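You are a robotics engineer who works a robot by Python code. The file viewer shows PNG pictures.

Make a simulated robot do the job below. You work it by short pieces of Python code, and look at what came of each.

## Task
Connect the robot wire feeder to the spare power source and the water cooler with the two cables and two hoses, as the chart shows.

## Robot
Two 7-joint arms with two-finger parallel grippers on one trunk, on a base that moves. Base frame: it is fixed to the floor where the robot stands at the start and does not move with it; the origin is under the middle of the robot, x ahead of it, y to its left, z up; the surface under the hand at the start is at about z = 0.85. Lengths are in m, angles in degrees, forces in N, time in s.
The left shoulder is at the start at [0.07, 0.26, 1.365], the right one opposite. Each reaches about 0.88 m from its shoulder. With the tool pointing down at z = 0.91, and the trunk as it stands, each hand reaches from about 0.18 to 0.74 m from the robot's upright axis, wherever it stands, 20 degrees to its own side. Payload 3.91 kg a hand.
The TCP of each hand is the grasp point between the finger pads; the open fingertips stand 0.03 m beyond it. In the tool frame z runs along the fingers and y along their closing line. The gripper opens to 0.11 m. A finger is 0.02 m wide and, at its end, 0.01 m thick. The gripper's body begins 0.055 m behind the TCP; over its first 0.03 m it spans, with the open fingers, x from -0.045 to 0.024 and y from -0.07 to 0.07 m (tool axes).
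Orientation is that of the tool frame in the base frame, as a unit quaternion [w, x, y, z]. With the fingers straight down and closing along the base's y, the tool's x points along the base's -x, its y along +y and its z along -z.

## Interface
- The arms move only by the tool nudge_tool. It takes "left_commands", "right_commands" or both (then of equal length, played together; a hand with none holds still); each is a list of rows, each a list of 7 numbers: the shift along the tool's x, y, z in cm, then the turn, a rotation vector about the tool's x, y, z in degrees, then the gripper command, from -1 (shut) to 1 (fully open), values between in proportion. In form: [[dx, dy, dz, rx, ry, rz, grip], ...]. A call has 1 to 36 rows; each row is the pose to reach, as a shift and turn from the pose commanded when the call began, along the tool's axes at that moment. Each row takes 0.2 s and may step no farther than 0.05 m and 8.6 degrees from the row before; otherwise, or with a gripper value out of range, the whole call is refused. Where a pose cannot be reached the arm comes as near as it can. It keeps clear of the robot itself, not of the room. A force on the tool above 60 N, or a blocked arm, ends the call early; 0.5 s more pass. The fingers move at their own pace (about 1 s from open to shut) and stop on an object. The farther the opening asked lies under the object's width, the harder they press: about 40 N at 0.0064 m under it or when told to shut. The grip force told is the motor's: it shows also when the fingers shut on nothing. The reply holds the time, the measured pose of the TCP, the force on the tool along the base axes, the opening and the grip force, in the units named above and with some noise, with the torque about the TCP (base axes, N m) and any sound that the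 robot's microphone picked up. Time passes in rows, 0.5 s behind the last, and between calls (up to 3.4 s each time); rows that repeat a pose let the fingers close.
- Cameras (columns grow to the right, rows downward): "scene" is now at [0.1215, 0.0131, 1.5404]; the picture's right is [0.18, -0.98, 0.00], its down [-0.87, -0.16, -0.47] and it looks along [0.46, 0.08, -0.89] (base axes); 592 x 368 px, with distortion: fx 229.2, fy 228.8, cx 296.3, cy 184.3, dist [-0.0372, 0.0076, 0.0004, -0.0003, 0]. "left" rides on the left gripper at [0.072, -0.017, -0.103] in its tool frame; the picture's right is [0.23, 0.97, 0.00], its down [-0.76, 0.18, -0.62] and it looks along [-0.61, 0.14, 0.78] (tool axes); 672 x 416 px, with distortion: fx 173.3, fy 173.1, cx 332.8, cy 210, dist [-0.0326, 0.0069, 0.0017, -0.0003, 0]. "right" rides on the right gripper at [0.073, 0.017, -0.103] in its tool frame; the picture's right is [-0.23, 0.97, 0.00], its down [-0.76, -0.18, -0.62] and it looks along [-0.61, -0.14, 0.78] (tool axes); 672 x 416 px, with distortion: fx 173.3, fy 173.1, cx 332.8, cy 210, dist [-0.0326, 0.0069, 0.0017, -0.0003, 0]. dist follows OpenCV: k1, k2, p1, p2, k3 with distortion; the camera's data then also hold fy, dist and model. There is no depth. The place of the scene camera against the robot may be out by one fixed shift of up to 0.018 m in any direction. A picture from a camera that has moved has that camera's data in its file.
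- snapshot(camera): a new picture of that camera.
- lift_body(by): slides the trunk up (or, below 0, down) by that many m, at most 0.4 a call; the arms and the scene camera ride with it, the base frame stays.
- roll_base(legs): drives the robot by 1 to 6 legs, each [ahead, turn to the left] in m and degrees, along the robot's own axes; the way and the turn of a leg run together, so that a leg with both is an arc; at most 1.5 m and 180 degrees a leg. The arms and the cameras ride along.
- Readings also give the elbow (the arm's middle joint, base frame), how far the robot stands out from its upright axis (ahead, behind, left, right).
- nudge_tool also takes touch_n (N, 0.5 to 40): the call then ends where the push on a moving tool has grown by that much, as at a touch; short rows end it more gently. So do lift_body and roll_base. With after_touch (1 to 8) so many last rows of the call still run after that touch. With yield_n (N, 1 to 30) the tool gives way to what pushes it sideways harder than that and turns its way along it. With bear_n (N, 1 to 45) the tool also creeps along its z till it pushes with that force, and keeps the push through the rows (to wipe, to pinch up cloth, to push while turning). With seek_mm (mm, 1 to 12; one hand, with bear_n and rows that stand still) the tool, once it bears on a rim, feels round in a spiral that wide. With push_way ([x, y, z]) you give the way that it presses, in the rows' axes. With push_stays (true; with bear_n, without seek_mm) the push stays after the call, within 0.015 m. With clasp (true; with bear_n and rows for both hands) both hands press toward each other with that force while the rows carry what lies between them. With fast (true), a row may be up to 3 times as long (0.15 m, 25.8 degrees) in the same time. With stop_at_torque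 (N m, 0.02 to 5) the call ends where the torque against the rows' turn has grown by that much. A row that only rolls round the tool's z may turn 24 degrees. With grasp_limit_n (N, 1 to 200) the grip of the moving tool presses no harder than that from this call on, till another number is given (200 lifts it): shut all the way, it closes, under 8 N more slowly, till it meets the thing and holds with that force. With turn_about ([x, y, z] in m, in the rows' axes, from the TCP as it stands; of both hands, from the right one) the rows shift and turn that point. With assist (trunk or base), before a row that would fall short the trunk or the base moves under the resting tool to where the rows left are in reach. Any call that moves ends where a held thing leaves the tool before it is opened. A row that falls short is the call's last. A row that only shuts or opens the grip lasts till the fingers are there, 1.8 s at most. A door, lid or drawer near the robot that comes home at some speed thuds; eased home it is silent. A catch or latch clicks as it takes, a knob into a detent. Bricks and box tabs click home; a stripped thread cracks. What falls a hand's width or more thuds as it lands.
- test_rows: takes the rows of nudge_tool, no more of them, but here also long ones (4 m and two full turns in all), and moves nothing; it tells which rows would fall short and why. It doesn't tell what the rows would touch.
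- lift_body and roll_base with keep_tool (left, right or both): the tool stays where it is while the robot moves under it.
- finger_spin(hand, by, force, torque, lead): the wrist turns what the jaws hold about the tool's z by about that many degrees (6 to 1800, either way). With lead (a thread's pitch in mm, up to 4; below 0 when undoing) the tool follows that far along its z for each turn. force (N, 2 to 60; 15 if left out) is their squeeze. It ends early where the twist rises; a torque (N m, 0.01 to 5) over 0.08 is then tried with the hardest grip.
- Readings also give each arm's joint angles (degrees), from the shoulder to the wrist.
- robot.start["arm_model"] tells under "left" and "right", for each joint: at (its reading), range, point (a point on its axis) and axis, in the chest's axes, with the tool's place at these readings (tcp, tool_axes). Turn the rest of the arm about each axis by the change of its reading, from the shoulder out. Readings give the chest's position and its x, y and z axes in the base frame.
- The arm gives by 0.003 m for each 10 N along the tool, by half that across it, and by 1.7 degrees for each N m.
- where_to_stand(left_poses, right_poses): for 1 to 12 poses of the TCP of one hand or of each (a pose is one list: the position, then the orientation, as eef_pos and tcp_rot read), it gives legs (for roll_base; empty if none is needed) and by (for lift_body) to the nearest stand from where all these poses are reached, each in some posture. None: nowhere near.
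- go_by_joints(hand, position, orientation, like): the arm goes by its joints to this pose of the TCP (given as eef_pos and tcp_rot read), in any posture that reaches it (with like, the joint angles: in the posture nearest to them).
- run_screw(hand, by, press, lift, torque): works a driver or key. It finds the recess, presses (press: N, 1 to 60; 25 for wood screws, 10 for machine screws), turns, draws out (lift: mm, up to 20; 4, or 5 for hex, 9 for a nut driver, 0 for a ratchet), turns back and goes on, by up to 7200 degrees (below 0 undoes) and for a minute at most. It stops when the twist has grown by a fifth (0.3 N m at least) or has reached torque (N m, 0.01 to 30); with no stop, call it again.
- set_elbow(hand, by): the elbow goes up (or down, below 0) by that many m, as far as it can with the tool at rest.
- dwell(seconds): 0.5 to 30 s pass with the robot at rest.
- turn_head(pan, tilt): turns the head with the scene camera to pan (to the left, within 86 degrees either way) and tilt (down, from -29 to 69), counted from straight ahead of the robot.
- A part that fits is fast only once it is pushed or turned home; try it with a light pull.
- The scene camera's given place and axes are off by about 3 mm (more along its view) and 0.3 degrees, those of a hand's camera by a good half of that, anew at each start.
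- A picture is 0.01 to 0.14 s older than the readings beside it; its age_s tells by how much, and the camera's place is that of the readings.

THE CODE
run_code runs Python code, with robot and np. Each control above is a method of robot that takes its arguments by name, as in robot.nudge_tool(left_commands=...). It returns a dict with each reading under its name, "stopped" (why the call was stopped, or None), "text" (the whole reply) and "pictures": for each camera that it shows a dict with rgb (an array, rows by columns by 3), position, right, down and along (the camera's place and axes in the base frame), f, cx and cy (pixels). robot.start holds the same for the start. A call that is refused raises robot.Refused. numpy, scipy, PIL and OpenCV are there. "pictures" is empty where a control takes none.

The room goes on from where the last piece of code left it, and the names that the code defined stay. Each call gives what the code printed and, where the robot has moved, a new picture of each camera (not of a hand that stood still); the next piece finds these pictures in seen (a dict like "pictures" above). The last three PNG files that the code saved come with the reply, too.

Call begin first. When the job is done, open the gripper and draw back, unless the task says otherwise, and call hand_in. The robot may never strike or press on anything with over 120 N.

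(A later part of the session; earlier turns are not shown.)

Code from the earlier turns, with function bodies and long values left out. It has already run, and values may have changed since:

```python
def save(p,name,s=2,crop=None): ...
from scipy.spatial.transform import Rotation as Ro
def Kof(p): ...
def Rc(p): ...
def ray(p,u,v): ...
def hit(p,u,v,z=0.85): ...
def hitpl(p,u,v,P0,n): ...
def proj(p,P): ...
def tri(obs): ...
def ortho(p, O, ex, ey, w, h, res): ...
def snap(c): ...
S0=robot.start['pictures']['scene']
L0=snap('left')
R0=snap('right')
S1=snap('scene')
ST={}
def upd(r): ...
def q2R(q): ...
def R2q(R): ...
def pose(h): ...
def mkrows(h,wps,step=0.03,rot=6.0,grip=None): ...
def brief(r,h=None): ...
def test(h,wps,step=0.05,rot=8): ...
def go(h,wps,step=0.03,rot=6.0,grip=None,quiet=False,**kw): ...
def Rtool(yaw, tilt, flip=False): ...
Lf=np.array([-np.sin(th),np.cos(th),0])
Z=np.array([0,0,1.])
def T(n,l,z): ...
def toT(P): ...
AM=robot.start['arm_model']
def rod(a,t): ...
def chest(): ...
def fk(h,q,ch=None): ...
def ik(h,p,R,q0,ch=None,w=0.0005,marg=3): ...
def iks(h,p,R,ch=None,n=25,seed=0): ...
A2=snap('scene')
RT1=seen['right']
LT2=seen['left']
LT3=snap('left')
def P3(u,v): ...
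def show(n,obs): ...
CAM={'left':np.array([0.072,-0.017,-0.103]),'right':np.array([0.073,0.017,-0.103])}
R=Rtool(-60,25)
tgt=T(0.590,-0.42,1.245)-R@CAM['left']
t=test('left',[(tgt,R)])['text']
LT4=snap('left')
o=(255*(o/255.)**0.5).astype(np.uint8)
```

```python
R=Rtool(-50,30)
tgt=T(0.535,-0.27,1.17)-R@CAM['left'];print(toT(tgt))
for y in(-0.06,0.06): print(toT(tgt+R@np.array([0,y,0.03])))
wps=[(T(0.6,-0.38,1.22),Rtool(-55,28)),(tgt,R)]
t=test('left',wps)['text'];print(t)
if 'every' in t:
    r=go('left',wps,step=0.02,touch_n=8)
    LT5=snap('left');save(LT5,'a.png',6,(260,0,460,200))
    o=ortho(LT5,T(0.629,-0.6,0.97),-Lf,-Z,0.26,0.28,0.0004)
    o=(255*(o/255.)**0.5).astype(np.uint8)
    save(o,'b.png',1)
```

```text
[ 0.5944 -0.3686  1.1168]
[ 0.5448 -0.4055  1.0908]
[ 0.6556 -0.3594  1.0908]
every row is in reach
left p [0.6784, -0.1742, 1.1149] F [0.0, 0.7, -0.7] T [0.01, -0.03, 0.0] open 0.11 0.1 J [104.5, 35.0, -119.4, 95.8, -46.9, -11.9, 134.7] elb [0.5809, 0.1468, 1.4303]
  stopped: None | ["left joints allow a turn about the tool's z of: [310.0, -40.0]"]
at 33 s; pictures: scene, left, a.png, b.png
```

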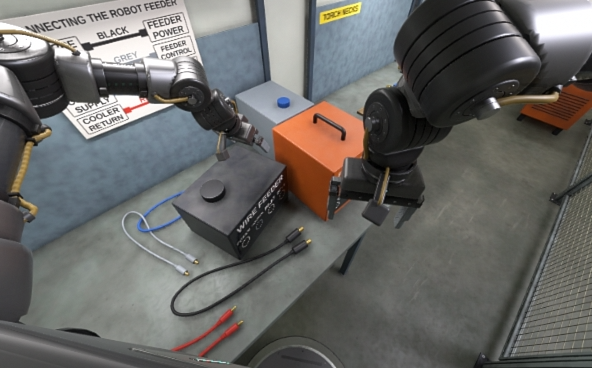

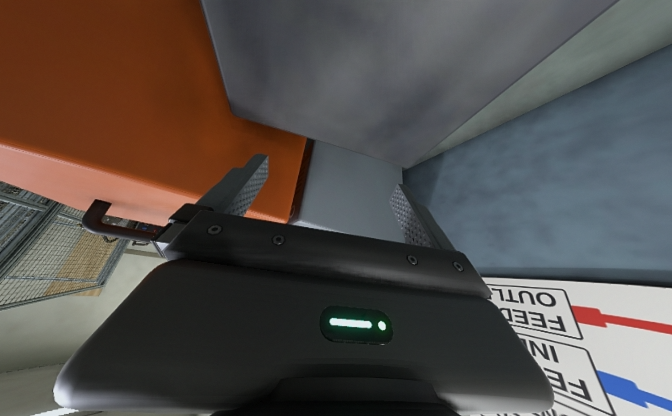

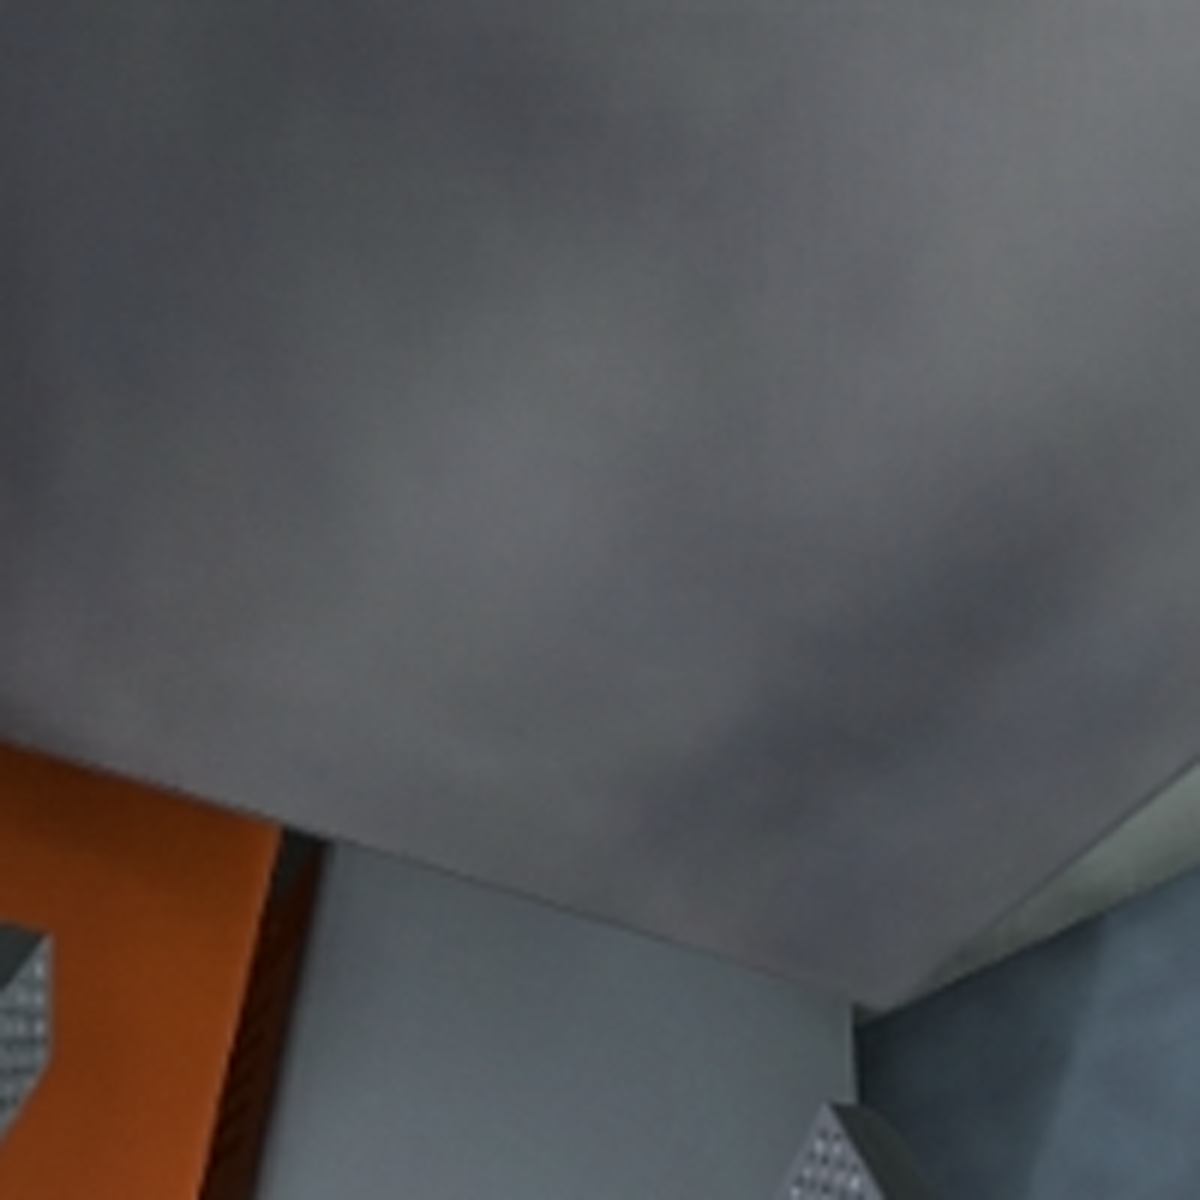

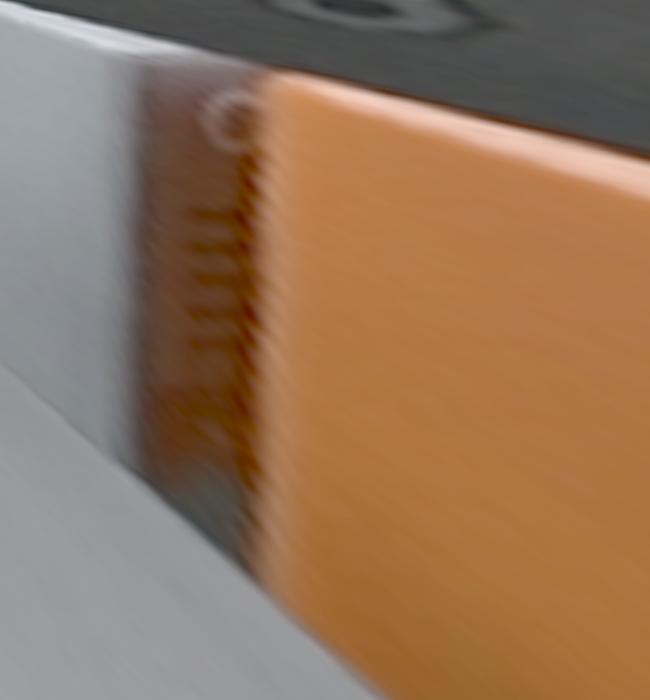

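```python
r=go('left',[(T(0.50,-0.15,1.27),Rtool(-40,5))],step=0.03)
LT6=snap('left');save(LT6,'a.png',3,(100,0,600,260))
A3=snap('scene');save(A3,'b.png',6,(150,80,400,290))
```

```text
left p [0.521, 0.0057, 1.2747] F [-0.1, -0.6, 0.0] T [0.0, 0.0, 0.0] open 0.11 0.0 J [137.6, 45.6, -118.4, 129.2, -74.5, 24.7, 165.1] elb [0.5192, 0.2629, 1.5652]
  stopped: None | ["left joints allow a turn about the tool's z of: [330.0, 0.0]"]
at 35 s; pictures: scene, left, a.png, b.png
```

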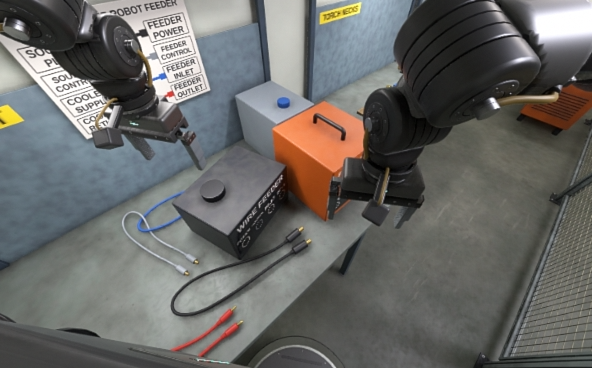

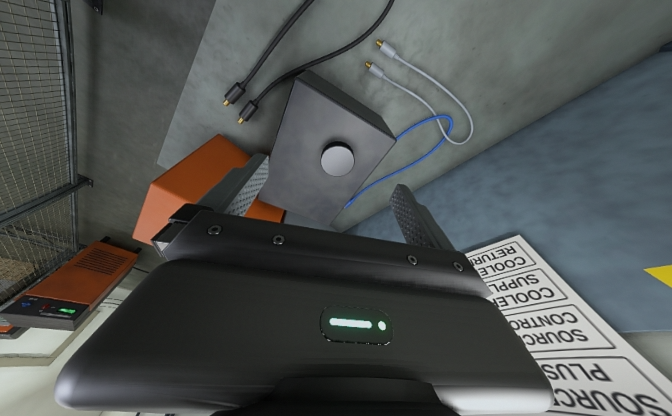

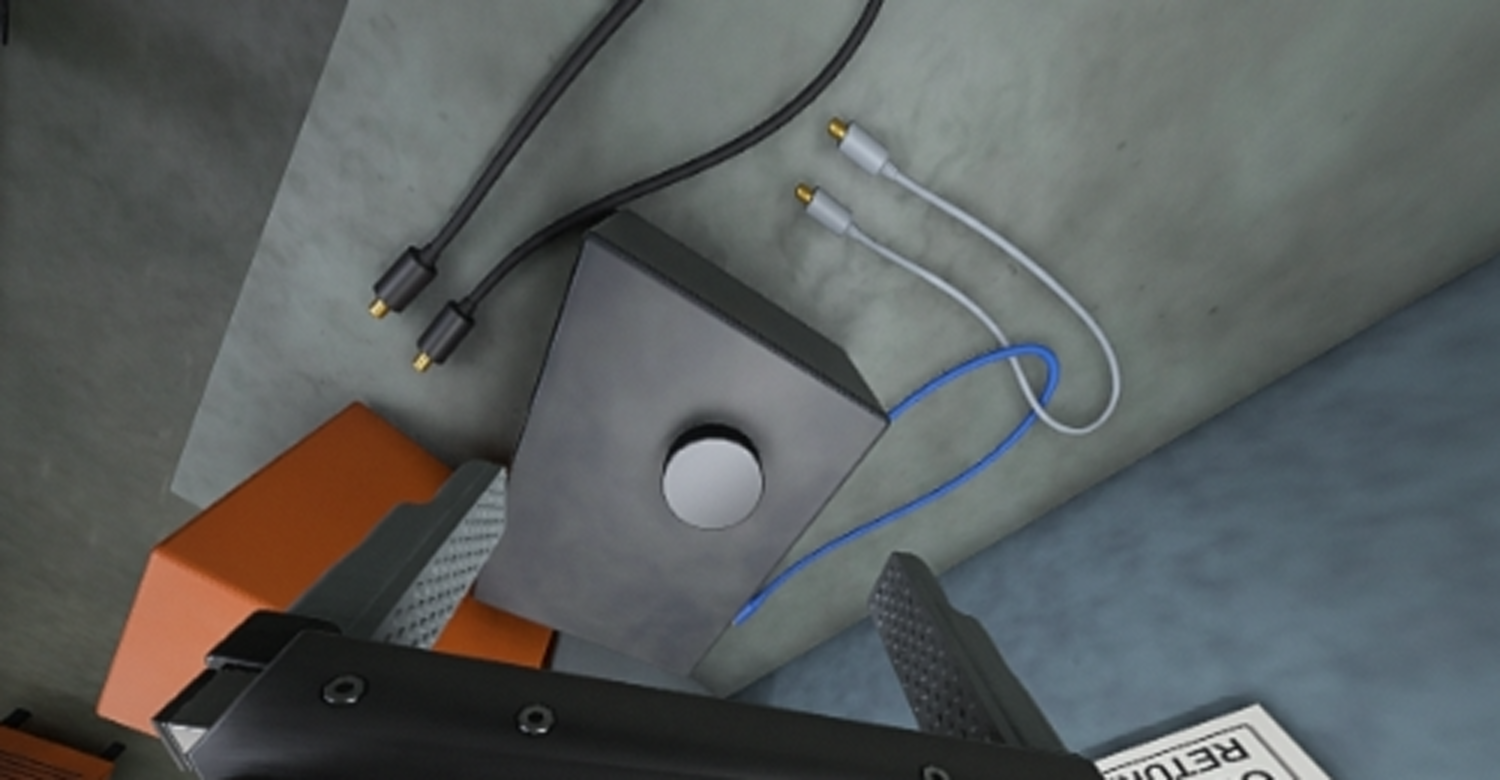

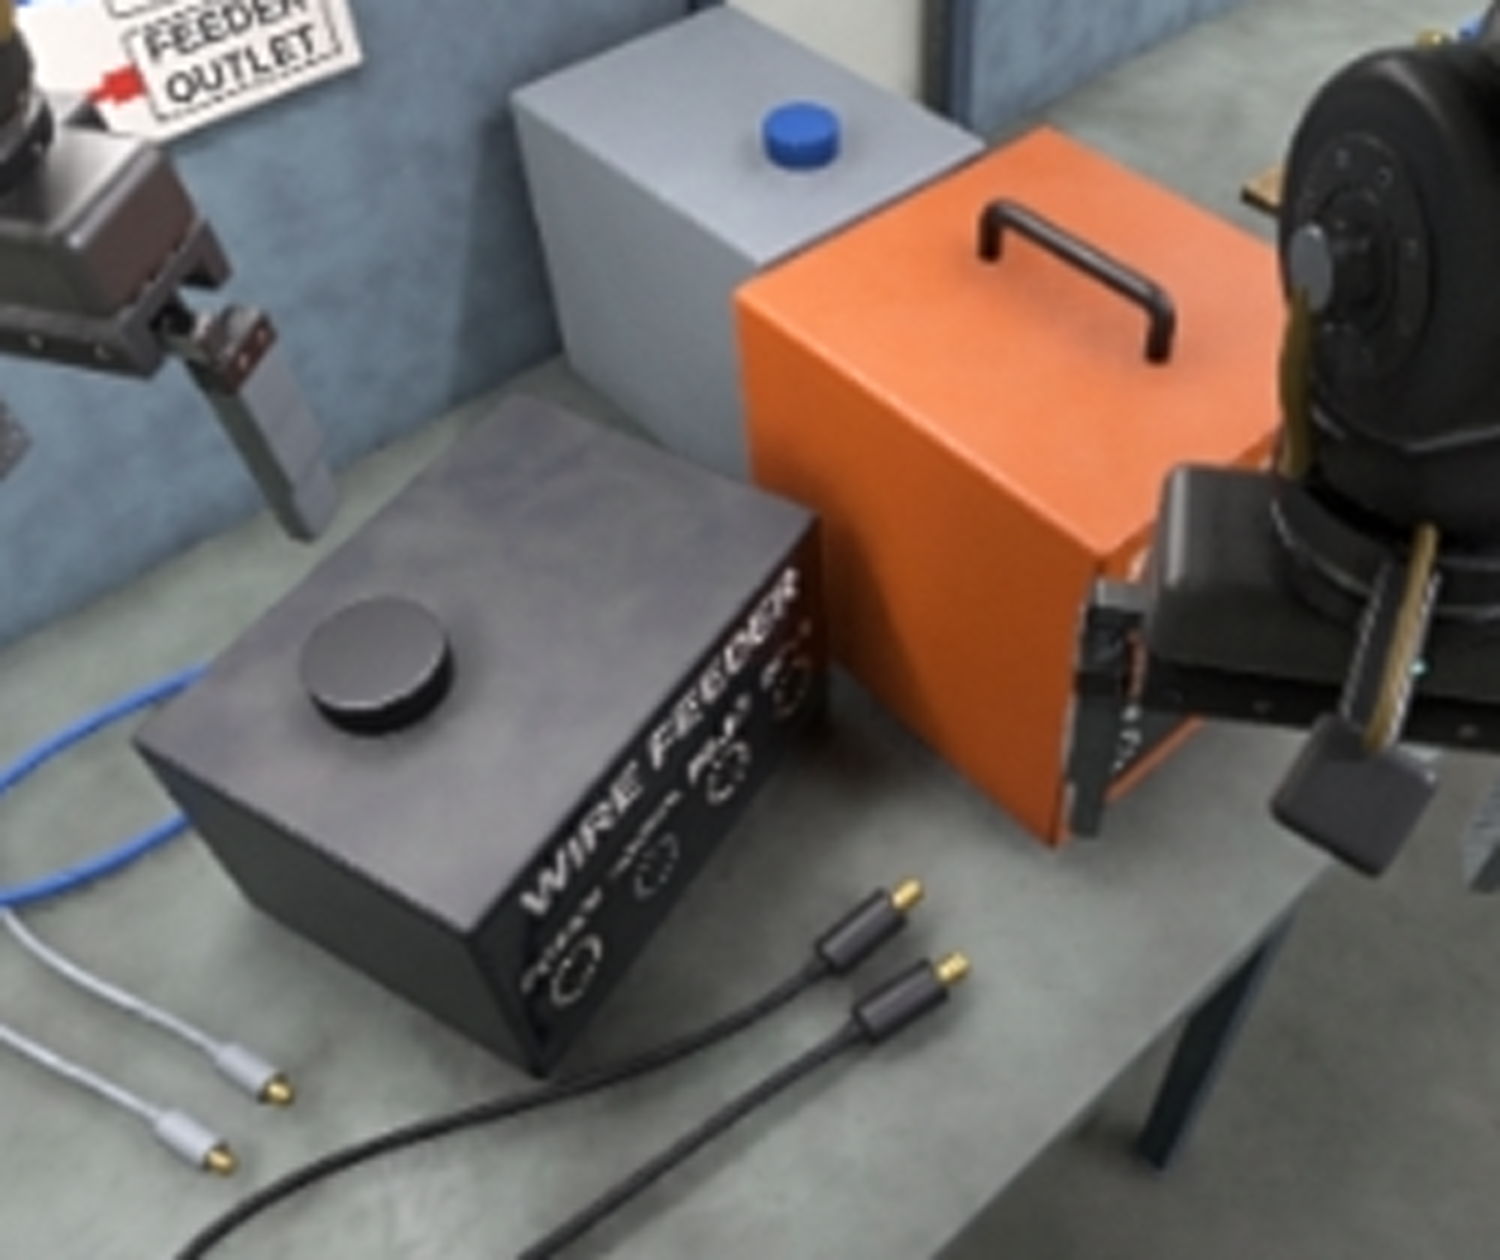

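```python
def cp(o,s): return lambda u,v:(o[0]+(u+.5)/s-.5,o[1]+(v+.5)/s-.5)
c6=cp((100,0),3);cA=cp((150,80),6);c0=cp((0,0),4);c2=cp((0,0),2);cR=cp((100,0),4);c3=cp((130,0),3);c5=cp((260,0),6)
FT={}
FT['FL']=show('feed FL top',[(LT6,*c6(585,234)),(R0,*cR(1055,648))]) if False else None
RR0=robot.start['pictures']['right']
FT['FL']=show('feed FL top',[(LT6,*c6(585,234)),(RR0,*cR(1055,648))])
FT['BL']=show('feed BL top',[(LT6,*c6(890,420)),(L0,*c0(868,543)),(RT1,660,99)])
FT['BR']=show('feed BR top',[(LT6,*c6(690,677)),(L0,*c0(515,730)),(LT3,*c3(935,147)),(LT5,*c5(890,1015))])
FT['FR']=show('feed FR top',[(LT6,*c6(473,597)),(LT3,*c3(422,35)),(LT2,*c2(696,353))])
show('feed FL bot',[(LT6,*c6(625,208)),(RR0,*cR(1017,543)),(L0,*c0(733,65))])
show('src FL bot',[(LT6,*c6(358,402)),(RR0,*cR(590,657)),(LT2,*c2(579,237))])
show('src FL top',[(LT6,*c6(152,552)),(RR0,*cR(372,895)),(LT2,*c2(516,381))])
show('src FR top',[(LT6,*c6(97,714)),(RR0,*cR(113,1055))])
show('src BL top',[(LT3,*c3(583,303)),(LT2,*c2(753,448)),(LT5,288,222)])
show('table FR',[(LT6,*c6(170,490)),(RR0,*cR(246,695)),(RT1,302,221)])
for k,uv in dict(FL=(470,935),BL=(133,742),BR=(515,392),FR=(823,513)).items():
    print(k,toT(hit(A3,*cA(*uv),FT[k][2])))
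for k,uv in dict(FL=(540,1080),sFL=(1057,850)).items(): print(k,toT(hit(A3,*cA(*uv))))
```

```text
feed FL top [ 0.4175 -0.1648  1.0195] [0.0006, 0.0006]
feed BL top [ 0.6215 -0.0983  1.0175] [0.0027, 0.004, 0.0055]
feed BR top [ 0.7117 -0.3792  1.0227] [0.0021, 0.0023, 0.001, 0.0016]
feed FR top [ 0.5066 -0.4438  1.0205] [0.0006, 0.0004, 0.0007]
feed FL bot [ 0.4147 -0.164   0.8549] [0.0036, 0.0019, 0.0019]
src FL bot [ 0.3284 -0.4755  0.8404] [0.0017, 0.0028, 0.0043]
src FL top [ 0.3278 -0.473   1.1079] [0.001, 0.0015, 0.0014]
src FR top [ 0.3248 -0.7219  1.1073] [0.0008, 0.0008]
src BL top [ 0.5955 -0.4664  1.1122] [0.001, 0.0018, 0.001]
table FR [ 0.2111 -0.7241  0.8514] [0.0021, 0.0032, 0.0017]
FL [ 0.4208 -0.1589  1.0195]
BL [ 0.622  -0.0931  1.0175]
BR [ 0.7096 -0.3703  1.0227]
FR [ 0.5095 -0.4395  1.0205]
FL [ 0.4249 -0.1591  0.85  ]
sFL [ 0.335  -0.4639  0.85  ]
at 35 s; pictures: none, as the robot has not moved
```

```python
def Rz(a): return Ro.from_euler('z',a,degrees=True).as_matrix()
TH=17.4
def mkbox(cn,cl,cz,hn,hl,hz,yaw=0): return dict(c=T(cn,cl,cz),h=np.array([hn,hl,hz]),R=Rz(TH+yaw))
OBS=dict(table=mkbox(0.566,-0.124,0.83,0.355,0.60,0.02),feeder=mkbox(0.564,-0.271,0.935,0.108,0.147,0.085,17.8),knob=mkbox(0.565,-0.205,1.03,0.032,0.032,0.012),
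 source=mkbox(0.461,-0.595,0.98,0.133,0.126,0.13),handle=mkbox(0.461,-0.595,1.13,0.07,0.01,0.022),cooler=mkbox(0.77,-0.60,0.973,0.14,0.09,0.123),cap=mkbox(0.69,-0.60,1.105,0.02,0.02,0.012),
 lwall=mkbox(0,0.57,1.2,3,0.1,1.2),bwall=mkbox(1.02,0,1.2,0.1,3,1.2),lamp=mkbox(0.73,-0.12,1.615,0.045,0.6,0.025),fence=mkbox(-0.66,-2.85,1.1,0.1,2.05,1.1),
 table2=mkbox(0.67,-1.9,0.83,0.26,1.0,0.02),post=mkbox(0.91,-0.69,1.25,0.025,0.025,0.4))
HOME={k:dict(v) for k,v in OBS.items()}
def sdf(b,P):
    q=np.abs((P-b['c'])@b['R'])-b['h'];return np.linalg.norm(np.maximum(q,0),axis=1)+np.minimum(q.max(1),0)
def handpts(h,op=0.11):
    pts=[]
    for x in(-0.045,-0.01,0.024):
        for y in(-1,0,1):
            pts+= [(x,y*max(0.056,op/2+0.015),-0.055),(x,y*max(0.056,op/2+0.015),-0.085),(x,y*0.054,-0.12)]
    c=CAM[h]
    for dx in(-0.015,0.025):
        for dy in(-0.022,0.022):
            for dz in(-0.025,0.015): pts.append((c[0]+dx,c[1]+dy,c[2]+dz))
    return np.array(pts)
def fingpts(op=0.11):
    return np.array([(x,s*(op/2+t),z) for x in(-0.01,0.01) for s in(-1,1) for t in(0,0.01) for z in(0.03,0,-0.03)])
def clear(h,q,ch=None,op=0.11,skip=(),fing=True):
    p,R,J=fk(h,q,ch);out=[]
    segs=[(J[1],J[2],.075),(J[2],J[3],.06),(J[3],J[3],.068),(J[3],J[4],.05),(J[4],J[5],.058),(J[5],J[6],.048)]
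    P=np.vstack([a+(b-a)*np.linspace(0,1,6)[:,None] for a,b,r in segs]);rad=np.repeat([s[2] for s in segs],6)
    H=handpts(h,op)@R.T+p;F=fingpts(op)@R.T+p
    for k,b in OBS.items():
        if k in skip: continue
        out.append((round(float((sdf(b,P)-rad).min()),3),'arm-'+k));out.append((round(float(sdf(b,H).min()),3),'hand-'+k))
        if fing: out.append((round(float(sdf(b,F).min()),3),'fing-'+k))
    return sorted(out)[:3]
def base(): 
    x,y,a=ST['robot x, y, heading'];return np.array([x,y,0]),a
def RB(x,y,z):
    b,a=base();return b+Rz(a)@np.array([x,y,z])
b,a=base()
PL={}
for h,s in(('right',-1),('left',1)):
    p=RB(0.45,0.22*s,1.22);R=Rtool(a,80)
    q,e=ik(h,p,R,np.array([10,20,-10,120,-30,-10*1,0.]))
    print(h,q.round(),e,clear(h,q),fk(h,q)[2][3]);PL[h]=(p,R,q)
    q0=np.array(ST[h+'_joint angles'])
    for t in np.linspace(0,1,9):
        qq=q0+(q-q0)*t;print('   ',toT(fk(h,qq)[0]),clear(h,qq)[:2])
```

```text
right [ -6. -20.  -5. 141.   9. -45. -27.] 0.624451415333913 [(0.142, 'fing-source'), (0.181, 'hand-source'), (0.206, 'fing-handle')] [-0.0239 -0.1398  1.0092]
    [ 0.1696 -0.3461  1.2276] [(0.204, 'fing-source'), (0.229, 'hand-source')]
    [ 0.2117 -0.2258  1.2115] [(0.233, 'fing-feeder'), (0.25, 'hand-source')]
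    [ 0.2348 -0.1225  1.256 ] [(0.272, 'arm-source'), (0.275, 'fing-feeder')]
    [ 0.2498 -0.0761  1.3443] [(0.219, 'arm-source'), (0.28, 'arm-handle')]
    [ 0.2635 -0.1083  1.4357] [(0.205, 'arm-source'), (0.27, 'arm-table')]
    [ 0.2726 -0.2105  1.4825] [(0.223, 'arm-table'), (0.236, 'arm-source')]
    [ 0.2636 -0.3457  1.4524] [(0.207, 'arm-table'), (0.244, 'arm-source')]
    [ 0.2201 -0.4625  1.3437] [(0.18, 'hand-source'), (0.208, 'fing-source')]
    [ 0.1327 -0.5164  1.1883] [(0.142, 'fing-source'), (0.181, 'hand-source')]
left [ -6. -20.  -3. 141.   7. -45. -26.] 0.6322649702489975 [(0.074, 'hand-feeder'), (0.106, 'arm-table'), (0.127, 'arm-feeder')] [0.1256 0.0693 1.0087]
    [ 0.4996 -0.1506  1.2734] [(0.048, 'arm-lamp'), (0.207, 'fing-knob')]
    [ 0.395  -0.2312  1.2267] [(0.058, 'arm-lamp'), (0.165, 'fing-knob')]
    [ 0.2557 -0.2746  1.2095] [(0.119, 'arm-lamp'), (0.158, 'fing-source')]
    [ 0.1279 -0.2865  1.251 ] [(0.22, 'arm-lamp'), (0.227, 'arm-knob')]
    [ 0.0667 -0.2919  1.3435] [(0.12, 'arm-knob'), (0.137, 'arm-feeder')]
    [ 0.1043 -0.312   1.4345] [(0.042, 'arm-feeder'), (0.069, 'arm-knob')]
    [ 0.2263 -0.3397  1.4544] [(0.04, 'arm-feeder'), (0.133, 'arm-table')]
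    [ 0.3722 -0.3376  1.364 ] [(0.092, 'arm-table'), (0.134, 'arm-feeder')]
    [ 0.4665 -0.263   1.1879] [(0.074, 'hand-feeder'), (0.106, 'arm-table')]
at 35 s; pictures: none, as the robot has not moved
```

```python
r=upd(robot.roll_base(legs=[[0,-40],[0.36,0]]));brief(r);b,a=base();print(toT(b),a-TH)
if not r['stopped']:
    A4=snap('scene');RT2=snap('right');LT7=snap('left')
    r=upd(robot.roll_base(legs=[[0,TH-a],[-0.27,0]]));brief(r);b,a=base();print(toT(b),a-TH)
    robot.turn_head(pan=0,tilt=45)
    save(A4,'a.png',2)
```

```text
left p [0.4931, -0.6876, 1.2731] F [1.1, -0.5, 0.0] T [-0.03, 0.01, 0.0] open 0.11 0.1 J [137.5, 45.5, -118.3, 129.1, -74.6, 24.9, 165.1] elb [0.654, -0.4933, 1.5646]
right p [0.114, -0.7403, 1.228] F [-0.2, 0.3, 0.5] T [0.0, -0.01, -0.02] open 0.11 0.1 J [111.1, 12.5, -86.5, 126.6, -83.7, 21.3, -154.1] elb [-0.1049, -0.8397, 1.5021]
[-0.0163 -0.3683  0.    ] -92.80000000000001
left p [0.1483, -0.019, 1.2724] F [1.1, -0.8, 0.3] T [0.0, 0.02, -0.03] open 0.11 0.0 J [137.5, 45.6, -118.2, 129.1, -74.7, 24.9, 165.0] elb [-0.0574, 0.1328, 1.5651]
right p [0.2162, -0.3948, 1.2271] F [0.8, 0.3, -0.1] T [-0.03, -0.02, 0.0] open 0.11 0.0 J [111.1, 12.4, -86.5, 126.6, -83.7, 21.3, -154.0] elb [0.322, -0.6124, 1.5049]
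[-0.2932 -0.3642  0.    ] -0.3999999999999986
at 47 s; pictures: scene, right, left, a.png
```

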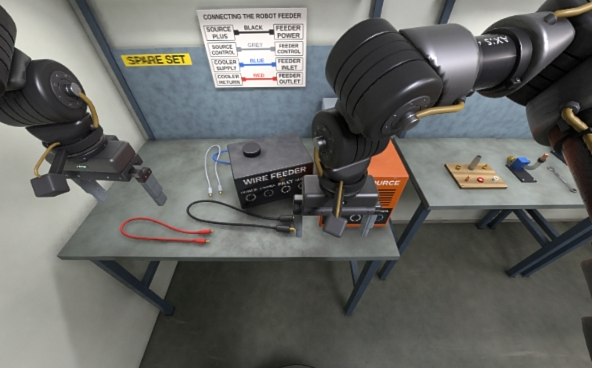

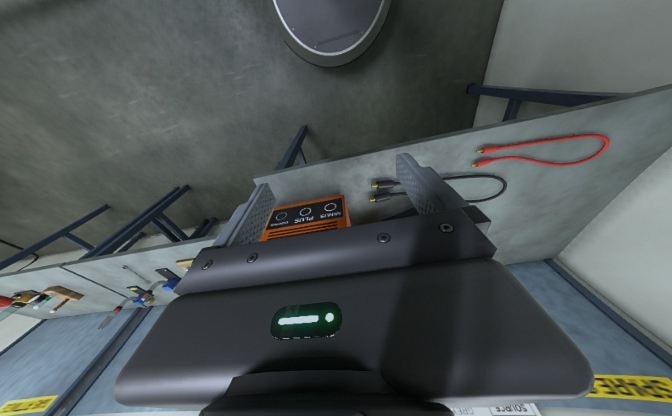

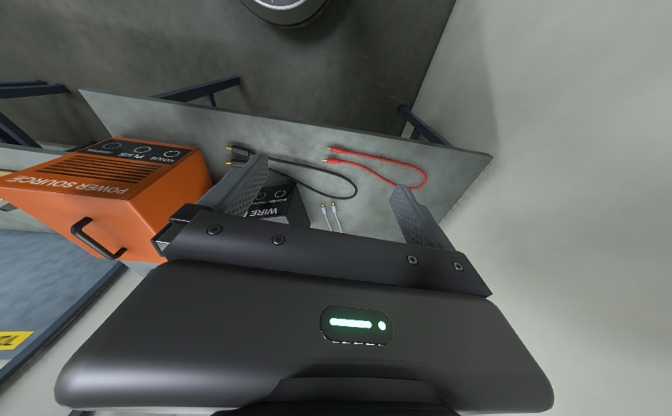

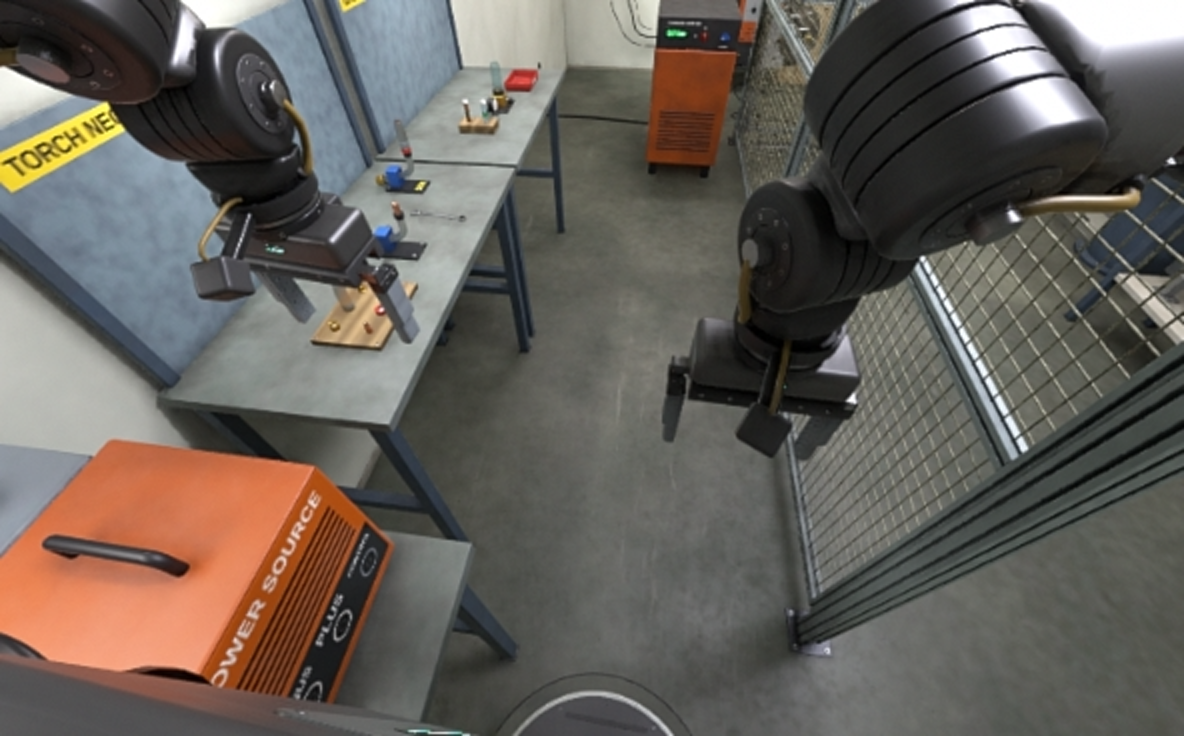

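```python
b,a=base();RT3=seen['right'];LT8=seen['left']
def jpath(h,q,n=13,op=0.11):
    q0=np.array(ST[h+'_joint angles']);res=[]
    for t in np.linspace(0,1,n):
        qq=q0+(q-q0)*t;res.append(clear(h,qq,op=op)[0]+(round(t,2),))
    return min(res)
for h,s in(('right',-1),('left',1)):
    p=RB(0.46,0.28*s,1.03);R=Rtool(a,45)
    q,e=ik(h,p,R,np.array([0,30,-20,120,-40,-40,30.]))
    print(h,q.round(),e,clear(h,q),toT(fk(h,q)[2][3]));PL[h]=(p,R,q)
    print(jpath(h,q))
```

```text
right [  97.   38. -140.  136.  -42.  -72.  169.] 0.00046511987464485725 [(0.134, 'fing-source'), (0.155, 'fing-table'), (0.17, 'hand-source')] [ 0.0886 -0.8436  1.3769]
(0.077, 'fing-source', np.float64(0.75))
left [  96.   39. -138.  136.  -44.  -72.  169.] 0.00045913124862892733 [(0.154, 'fing-table'), (0.22, 'fing-feeder'), (0.224, 'hand-table')] [0.0931 0.1135 1.3726]
(0.154, 'fing-table', np.float64(1.0))
at 47 s; pictures: none, as the robot has not moved
```

```python
for h,s in(('right',-1),('left',1)):
  for P,tl in [((0.46,0.28*s,1.03),45),((0.50,0.26*s,1.0),45),((0.46,0.26*s,1.0),30)]:
    p=RB(*P);R=Rtool(a,tl);print(h,P,tl)
    for m,q,pts in iks(h,p,R,n=20)[:5]: print('  ',round(m),q.round(),toT(pts[3]))
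```

```text
right (0.46, -0.28, 1.03) 45
   8 [ -3. -11.   9. 136.  10. -86. -24.] [-0.2113 -0.5556  0.9922]
   8 [ -4.  -6.   4. 136.  14. -86. -22.] [-0.2161 -0.585   0.9878]
   8 [ -4.   2.  -4. 136.  23. -86. -19.] [-0.2187 -0.6359  0.9858]
   8 [ -2.  17. -19. 136.  38. -86. -13.] [-0.2061 -0.7256  0.9995]
   8 [  0.  23. -26. 136.  44. -85. -10.] [-0.194  -0.7607  1.0117]
right (0.5, -0.26, 1.0) 45
   19 [  3.   2.  12. 125. -58. -79.  50.] [-0.1711 -0.6454  0.9896]
   19 [ 32.  44. -48. 125. -65. -72. 124.] [-0.0539 -0.8724  1.131 ]
   19 [ 60.  49. -88. 125. -51. -69. 138.] [ 0.0103 -0.8929  1.2288]
   18 [  0.   0.  -9. 126.  34. -79. -27.] [-0.1919 -0.6229  0.9868]
   18 [ -0.   0.   7. 126. -31. -79.  26.] [-0.1938 -0.6324  0.9867]
right (0.46, -0.26, 1.0) 30
   14 [   3.   15.  -18.  130.   25. -101.   -2.] [-0.172  -0.7138  0.9995]
   14 [   2.    9.  -10.  130.   14. -100.   -1.] [-0.1815 -0.6764  0.9913]
   14 [   1.    6.   -7.  130.    9. -100.   -1.] [-0.184  -0.6594  0.9891]
   14 [   1.   -3.    3.  130.   -5. -100.    1.] [-0.1852 -0.6078  0.9878]
   14 [   5.   20.  -25.  130.   34. -101.   -3.] [-0.1613 -0.7405  1.0086]
left (0.46, 0.28, 1.03) 45
   8 [ -3. -12.   9. 136.  10. -87. -25.] [-0.2077 -0.1761  0.9924]
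   8 [ -4.  -4.   2. 136.  18. -86. -22.] [-0.2138 -0.1281  0.9863]
   8 [ -4.   2.  -3. 136.  23. -86. -20.] [-0.2144 -0.0954  0.9857]
   8 [ -2.  17. -19. 136.  38. -86. -13.] [-0.2005 -0.0039  0.9996]
   8 [  0.  23. -25. 136.  44. -86. -11.] [-0.1881  0.0307  1.0118]
left (0.5, 0.26, 1.0) 45
   19 [ 32.  44. -48. 125. -65. -72. 124.] [-0.0455  0.1417  1.1333]
   19 [  3.   1.  13. 125. -59. -79.  50.] [-0.1662 -0.0923  0.9892]
   18 [  2.  -1. -12. 126.  52. -79. -44.] [-0.1736 -0.1168  0.9883]
   18 [ 60.  49. -88. 126. -51. -69. 138.] [0.0178 0.1603 1.2293]
   18 [ -0.  -0.  -8. 126.  34. -79. -27.] [-0.1883 -0.1101  0.9867]
left (0.46, 0.26, 1.0) 30
   14 [   3.   15.  -18.  130.   26. -101.   -2.] [-0.1669 -0.0165  0.9995]
   14 [   5.   20.  -25.  130.   35. -101.   -3.] [-0.1549  0.0122  1.0095]
   14 [   3.   13.  -15.  130.   22. -101.   -2.] [-0.1709 -0.0289  0.9962]
   14 [   2.    9.  -10.  130.   15. -101.   -1.] [-0.1767 -0.0528  0.9914]
   14 [   6.   21.  -27.  130.   37. -101.   -3.] [-0.1511  0.0194  1.0127]
at 47 s; pictures: none, as the robot has not moved
```

```python
RG={h:np.array(AM[h]['range']) for h in AM}
def score(h,q):
    m=np.minimum(q-RG[h][:,0],RG[h][:,1]-q)
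    return min(m.min(),abs(90-abs(q[5]))*0.8)
def best(h,p,R,ch=None,n=24,op=0.11,k=3,skip=(),verbose=True,mincl=0.01):
    out=[]
    for m,q,pts in iks(h,p,R,ch,n=n):
        c=clear(h,q,ch,op,skip,fing=False);out.append((min(score(h,q),30)-(100 if c[0][0]<mincl else 0),q,pts,c))
    out.sort(key=lambda x:-x[0])
    if verbose:
        for s,q,pts,c in out[:k]: print('  ',round(s),q.round(),toT(pts[3]).round(2),c[:2])
    return out
for h,s in(('right',-1),('left',1)):
  for P,tl in [((0.46,0.22*s,1.0),55),((0.56,0.22*s,0.92),55)]:
    p=RB(*P);R=Rtool(a,tl,True);print(h,P,tl)
    o=best(h,p,R,k=5)
```

```text
right (0.46, -0.22, 1.0) 55
   13 [ -1.  17. -41. 131.  63. -62. 157.] [-0.21 -0.72  1.  ] [(0.18, 'hand-source'), (0.186, 'hand-table')]
   13 [ -3.  15. -37. 131.  58. -62. 157.] [-0.22 -0.7   0.99] [(0.18, 'hand-source'), (0.186, 'hand-table')]
   13 [ -7.  10. -30. 131.  50. -62. 156.] [-0.24 -0.67  0.99] [(0.18, 'hand-source'), (0.186, 'hand-table')]
   1 [ 43.  39. -73. 131. -81. -91. -22.] [-0.   -0.84  1.14] [(0.18, 'hand-source'), (0.186, 'hand-table')]
   1 [ 43.  39. -73. 131. -81. -91. -22.] [-0.   -0.84  1.14] [(0.18, 'hand-source'), (0.186, 'hand-table')]
right (0.56, -0.22, 0.92) 55
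   28 [  18.   31.  -56.  104.   29.  -55. -144.] [-0.11 -0.8   1.05] [(0.067, 'hand-table'), (0.079, 'hand-source')]
   28 [  18.   32.  -58.  104.   29.  -55. -143.] [-0.1  -0.8   1.05] [(0.067, 'hand-table'), (0.079, 'hand-source')]
   27 [  24.   35.  -67.  104.   31.  -57. -136.] [-0.08 -0.82  1.07] [(0.067, 'hand-table'), (0.079, 'hand-source')]
   26 [  26.   36.  -69.  104.   31.  -57. -134.] [-0.07 -0.82  1.08] [(0.067, 'hand-table'), (0.079, 'hand-source')]
   24 [  37.   39.  -87.  103.   33.  -60. -122.] [-0.03 -0.84  1.12] [(0.067, 'hand-table'), (0.079, 'hand-source')]
left (0.46, 0.22, 1.0) 55
   13 [ -3.  16. -38. 131.  60. -62. 157.] [-0.21 -0.02  1.  ] [(0.184, 'hand-table'), (0.226, 'arm-table')]
   13 [ -3.  15. -36. 131.  58. -62. 157.] [-0.22 -0.03  0.99] [(0.184, 'hand-table'), (0.226, 'arm-table')]
   13 [ -4.  15. -36. 131.  58. -62. 157.] [-0.22 -0.03  0.99] [(0.184, 'hand-table'), (0.226, 'arm-table')]
   1 [ 43.  39. -73. 131. -81. -91. -22.] [0.   0.11 1.14] [(0.184, 'hand-table'), (0.226, 'arm-table')]
   1 [ 43.  39. -73. 131. -81. -91. -22.] [0.   0.11 1.14] [(0.184, 'hand-table'), (0.226, 'arm-table')]
left (0.56, 0.22, 0.92) 55
   28 [  17.   31.  -56.  104.   29.  -55. -144.] [-0.1   0.07  1.05] [(0.066, 'hand-table'), (0.109, 'arm-table')]
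   27 [  20.   33.  -60.  104.   30.  -56. -141.] [-0.09  0.08  1.06] [(0.066, 'hand-table'), (0.109, 'arm-table')]
   27 [  24.   35.  -67.  104.   31.  -57. -136.] [-0.07  0.09  1.07] [(0.066, 'hand-table'), (0.109, 'arm-table')]
   26 [  26.   36.  -70.  104.   31.  -57. -134.] [-0.07  0.09  1.08] [(0.066, 'hand-table'), (0.109, 'arm-table')]
   25 [  31.   38.  -78.  104.   32.  -58. -128.] [-0.05  0.1   1.1 ] [(0.066, 'hand-table'), (0.109, 'arm-table')]
at 47 s; pictures: none, as the robot has not moved
```

```python
def gj(h,p,R,q,force=False):
    q,e=ik(h,np.array(p),R,np.array(q,float));c=jpath(h,q,op=ST[h+'_opening']);print('ik',q.round(),round(e,4),'path',c)
    if e>0.01 or (c[0]<0.03 and not force): print('not moved');return None
    r=upd(robot.go_by_joints(hand=h,position=list(map(float,p)),orientation=R2q(R),like=list(map(float,q))));brief(r,h);return r
p=RB(0.50,-0.22,0.98);R=Rtool(a,55,True)
q,e=ik('right',p,R,np.array([37,39,-87,103,33,-60,-122.]));print(q.round(),e)
q0=np.array(ST['right_joint angles'])
for t in np.linspace(0,1,9):
    qq=q0+(q-q0)*t;print('   ',toT(fk('right',qq)[0]),clear('right',qq)[:2])
```

```text
[  31.   38.  -87.  121.   71.  -67. -162.] 6.770874112372968e-05
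    [ 0.0879 -0.4425  1.2268] [(0.246, 'fing-source'), (0.26, 'hand-source')]
    [ 0.0713 -0.3622  1.1981] [(0.233, 'hand-source'), (0.26, 'fing-source')]
    [ 0.0688 -0.2967  1.2047] [(0.243, 'hand-source'), (0.253, 'arm-source')]
    [ 0.0948 -0.2616  1.2273] [(0.211, 'arm-source'), (0.244, 'hand-source')]
    [ 0.1474 -0.2667  1.24  ] [(0.192, 'arm-source'), (0.223, 'hand-source')]
    [ 0.2087 -0.3129  1.2215] [(0.157, 'hand-source'), (0.18, 'arm-source')]
    [ 0.2524 -0.3921  1.1643] [(0.079, 'fing-source'), (0.085, 'hand-source')]
    [ 0.255  -0.4895  1.0772] [(0.022, 'fing-source'), (0.095, 'hand-source')]
    [ 0.2052 -0.5877  0.98  ] [(0.092, 'fing-source'), (0.105, 'fing-table')]
at 47 s; pictures: none, as the robot has not moved
```

```python
r=upd(robot.roll_base(legs=[[-0.15,0]]));b,a=base();print(toT(b),a-TH)
r=gj('right',RB(0.57,-0.24,0.99),Rtool(a,55,True),[40,39,-87,103,33,-60,-122.])
r=gj('left',RB(0.57,0.24,0.99),Rtool(a,55,True),[40,39,-87,103,33,-60,-122.])
```

```text
[-0.4439 -0.3623  0.    ] -0.5999999999999979
ik [  40.   45.  -77.  113.   15.  -66. -113.] 0.0 path (0.125, 'fing-source', np.float64(0.83))
right p [0.3001, -0.5433, 0.9886] F [-0.5, 0.4, 0.5] T [0.0, 0.01, -0.06] open 0.11 0.0 J [39.9, 44.8, -77.3, 113.0, 14.9, -65.6, -112.7] elb [0.0849, -0.8862, 1.148]
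ik [  40.   45.  -77.  113.   15.  -66. -113.] 0.0 path (0.131, 'fing-table', np.float64(1.0))
left p [0.1614, -0.0824, 0.9898] F [-0.4, -0.2, -0.1] T [-0.02, -0.01, -0.01] open 0.11 0.0 J [40.2, 45.0, -77.4, 112.9, 13.9, -65.5, -111.5] elb [-0.2105, 0.0816, 1.1505]
at 58 s; pictures: scene, right, left
```

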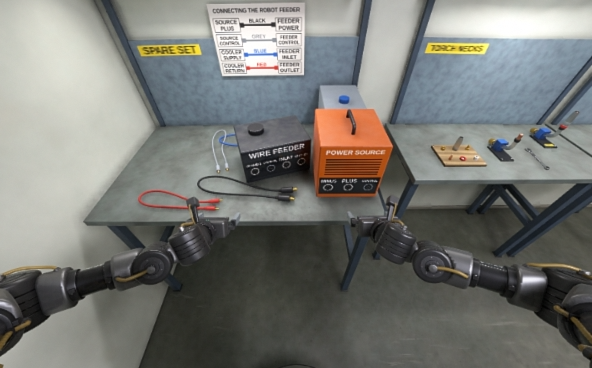

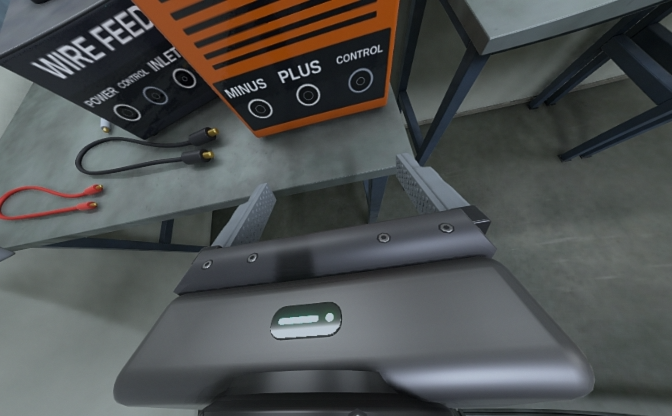

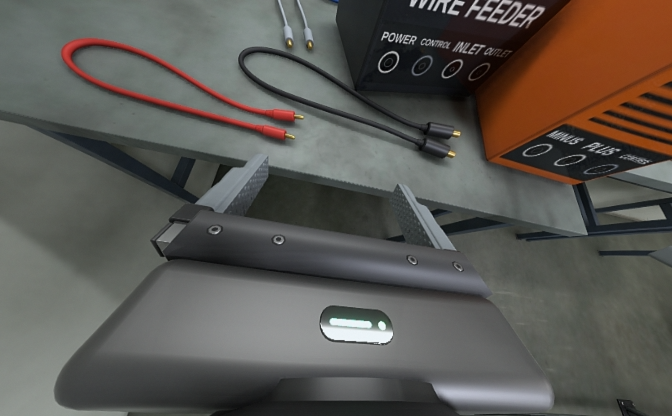

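```python
A5=seen['scene'];RT4=seen['right'];LT9=seen['left']
r=upd(robot.roll_base(legs=[[0.13,0]]));b,a=base();print(toT(b),a-TH);print(toT(pose('right')[0]),toT(pose('left')[0]))
RT5=snap('right');LT10=snap('left');A6=snap('scene')
save(RT5,'a.png',3,(0,0,500,260));save(LT10,'b.png',3,(150,0,672,260));save(A6,'c.png',4,(90,80,440,280))
```

```text
[-0.3135 -0.3635  0.    ] -0.29999999999999716
[ 0.248  -0.6094  0.9919] [ 0.2541 -0.1287  0.9919]
at 59 s; pictures: scene, right, left, a.png, b.png, c.png
```

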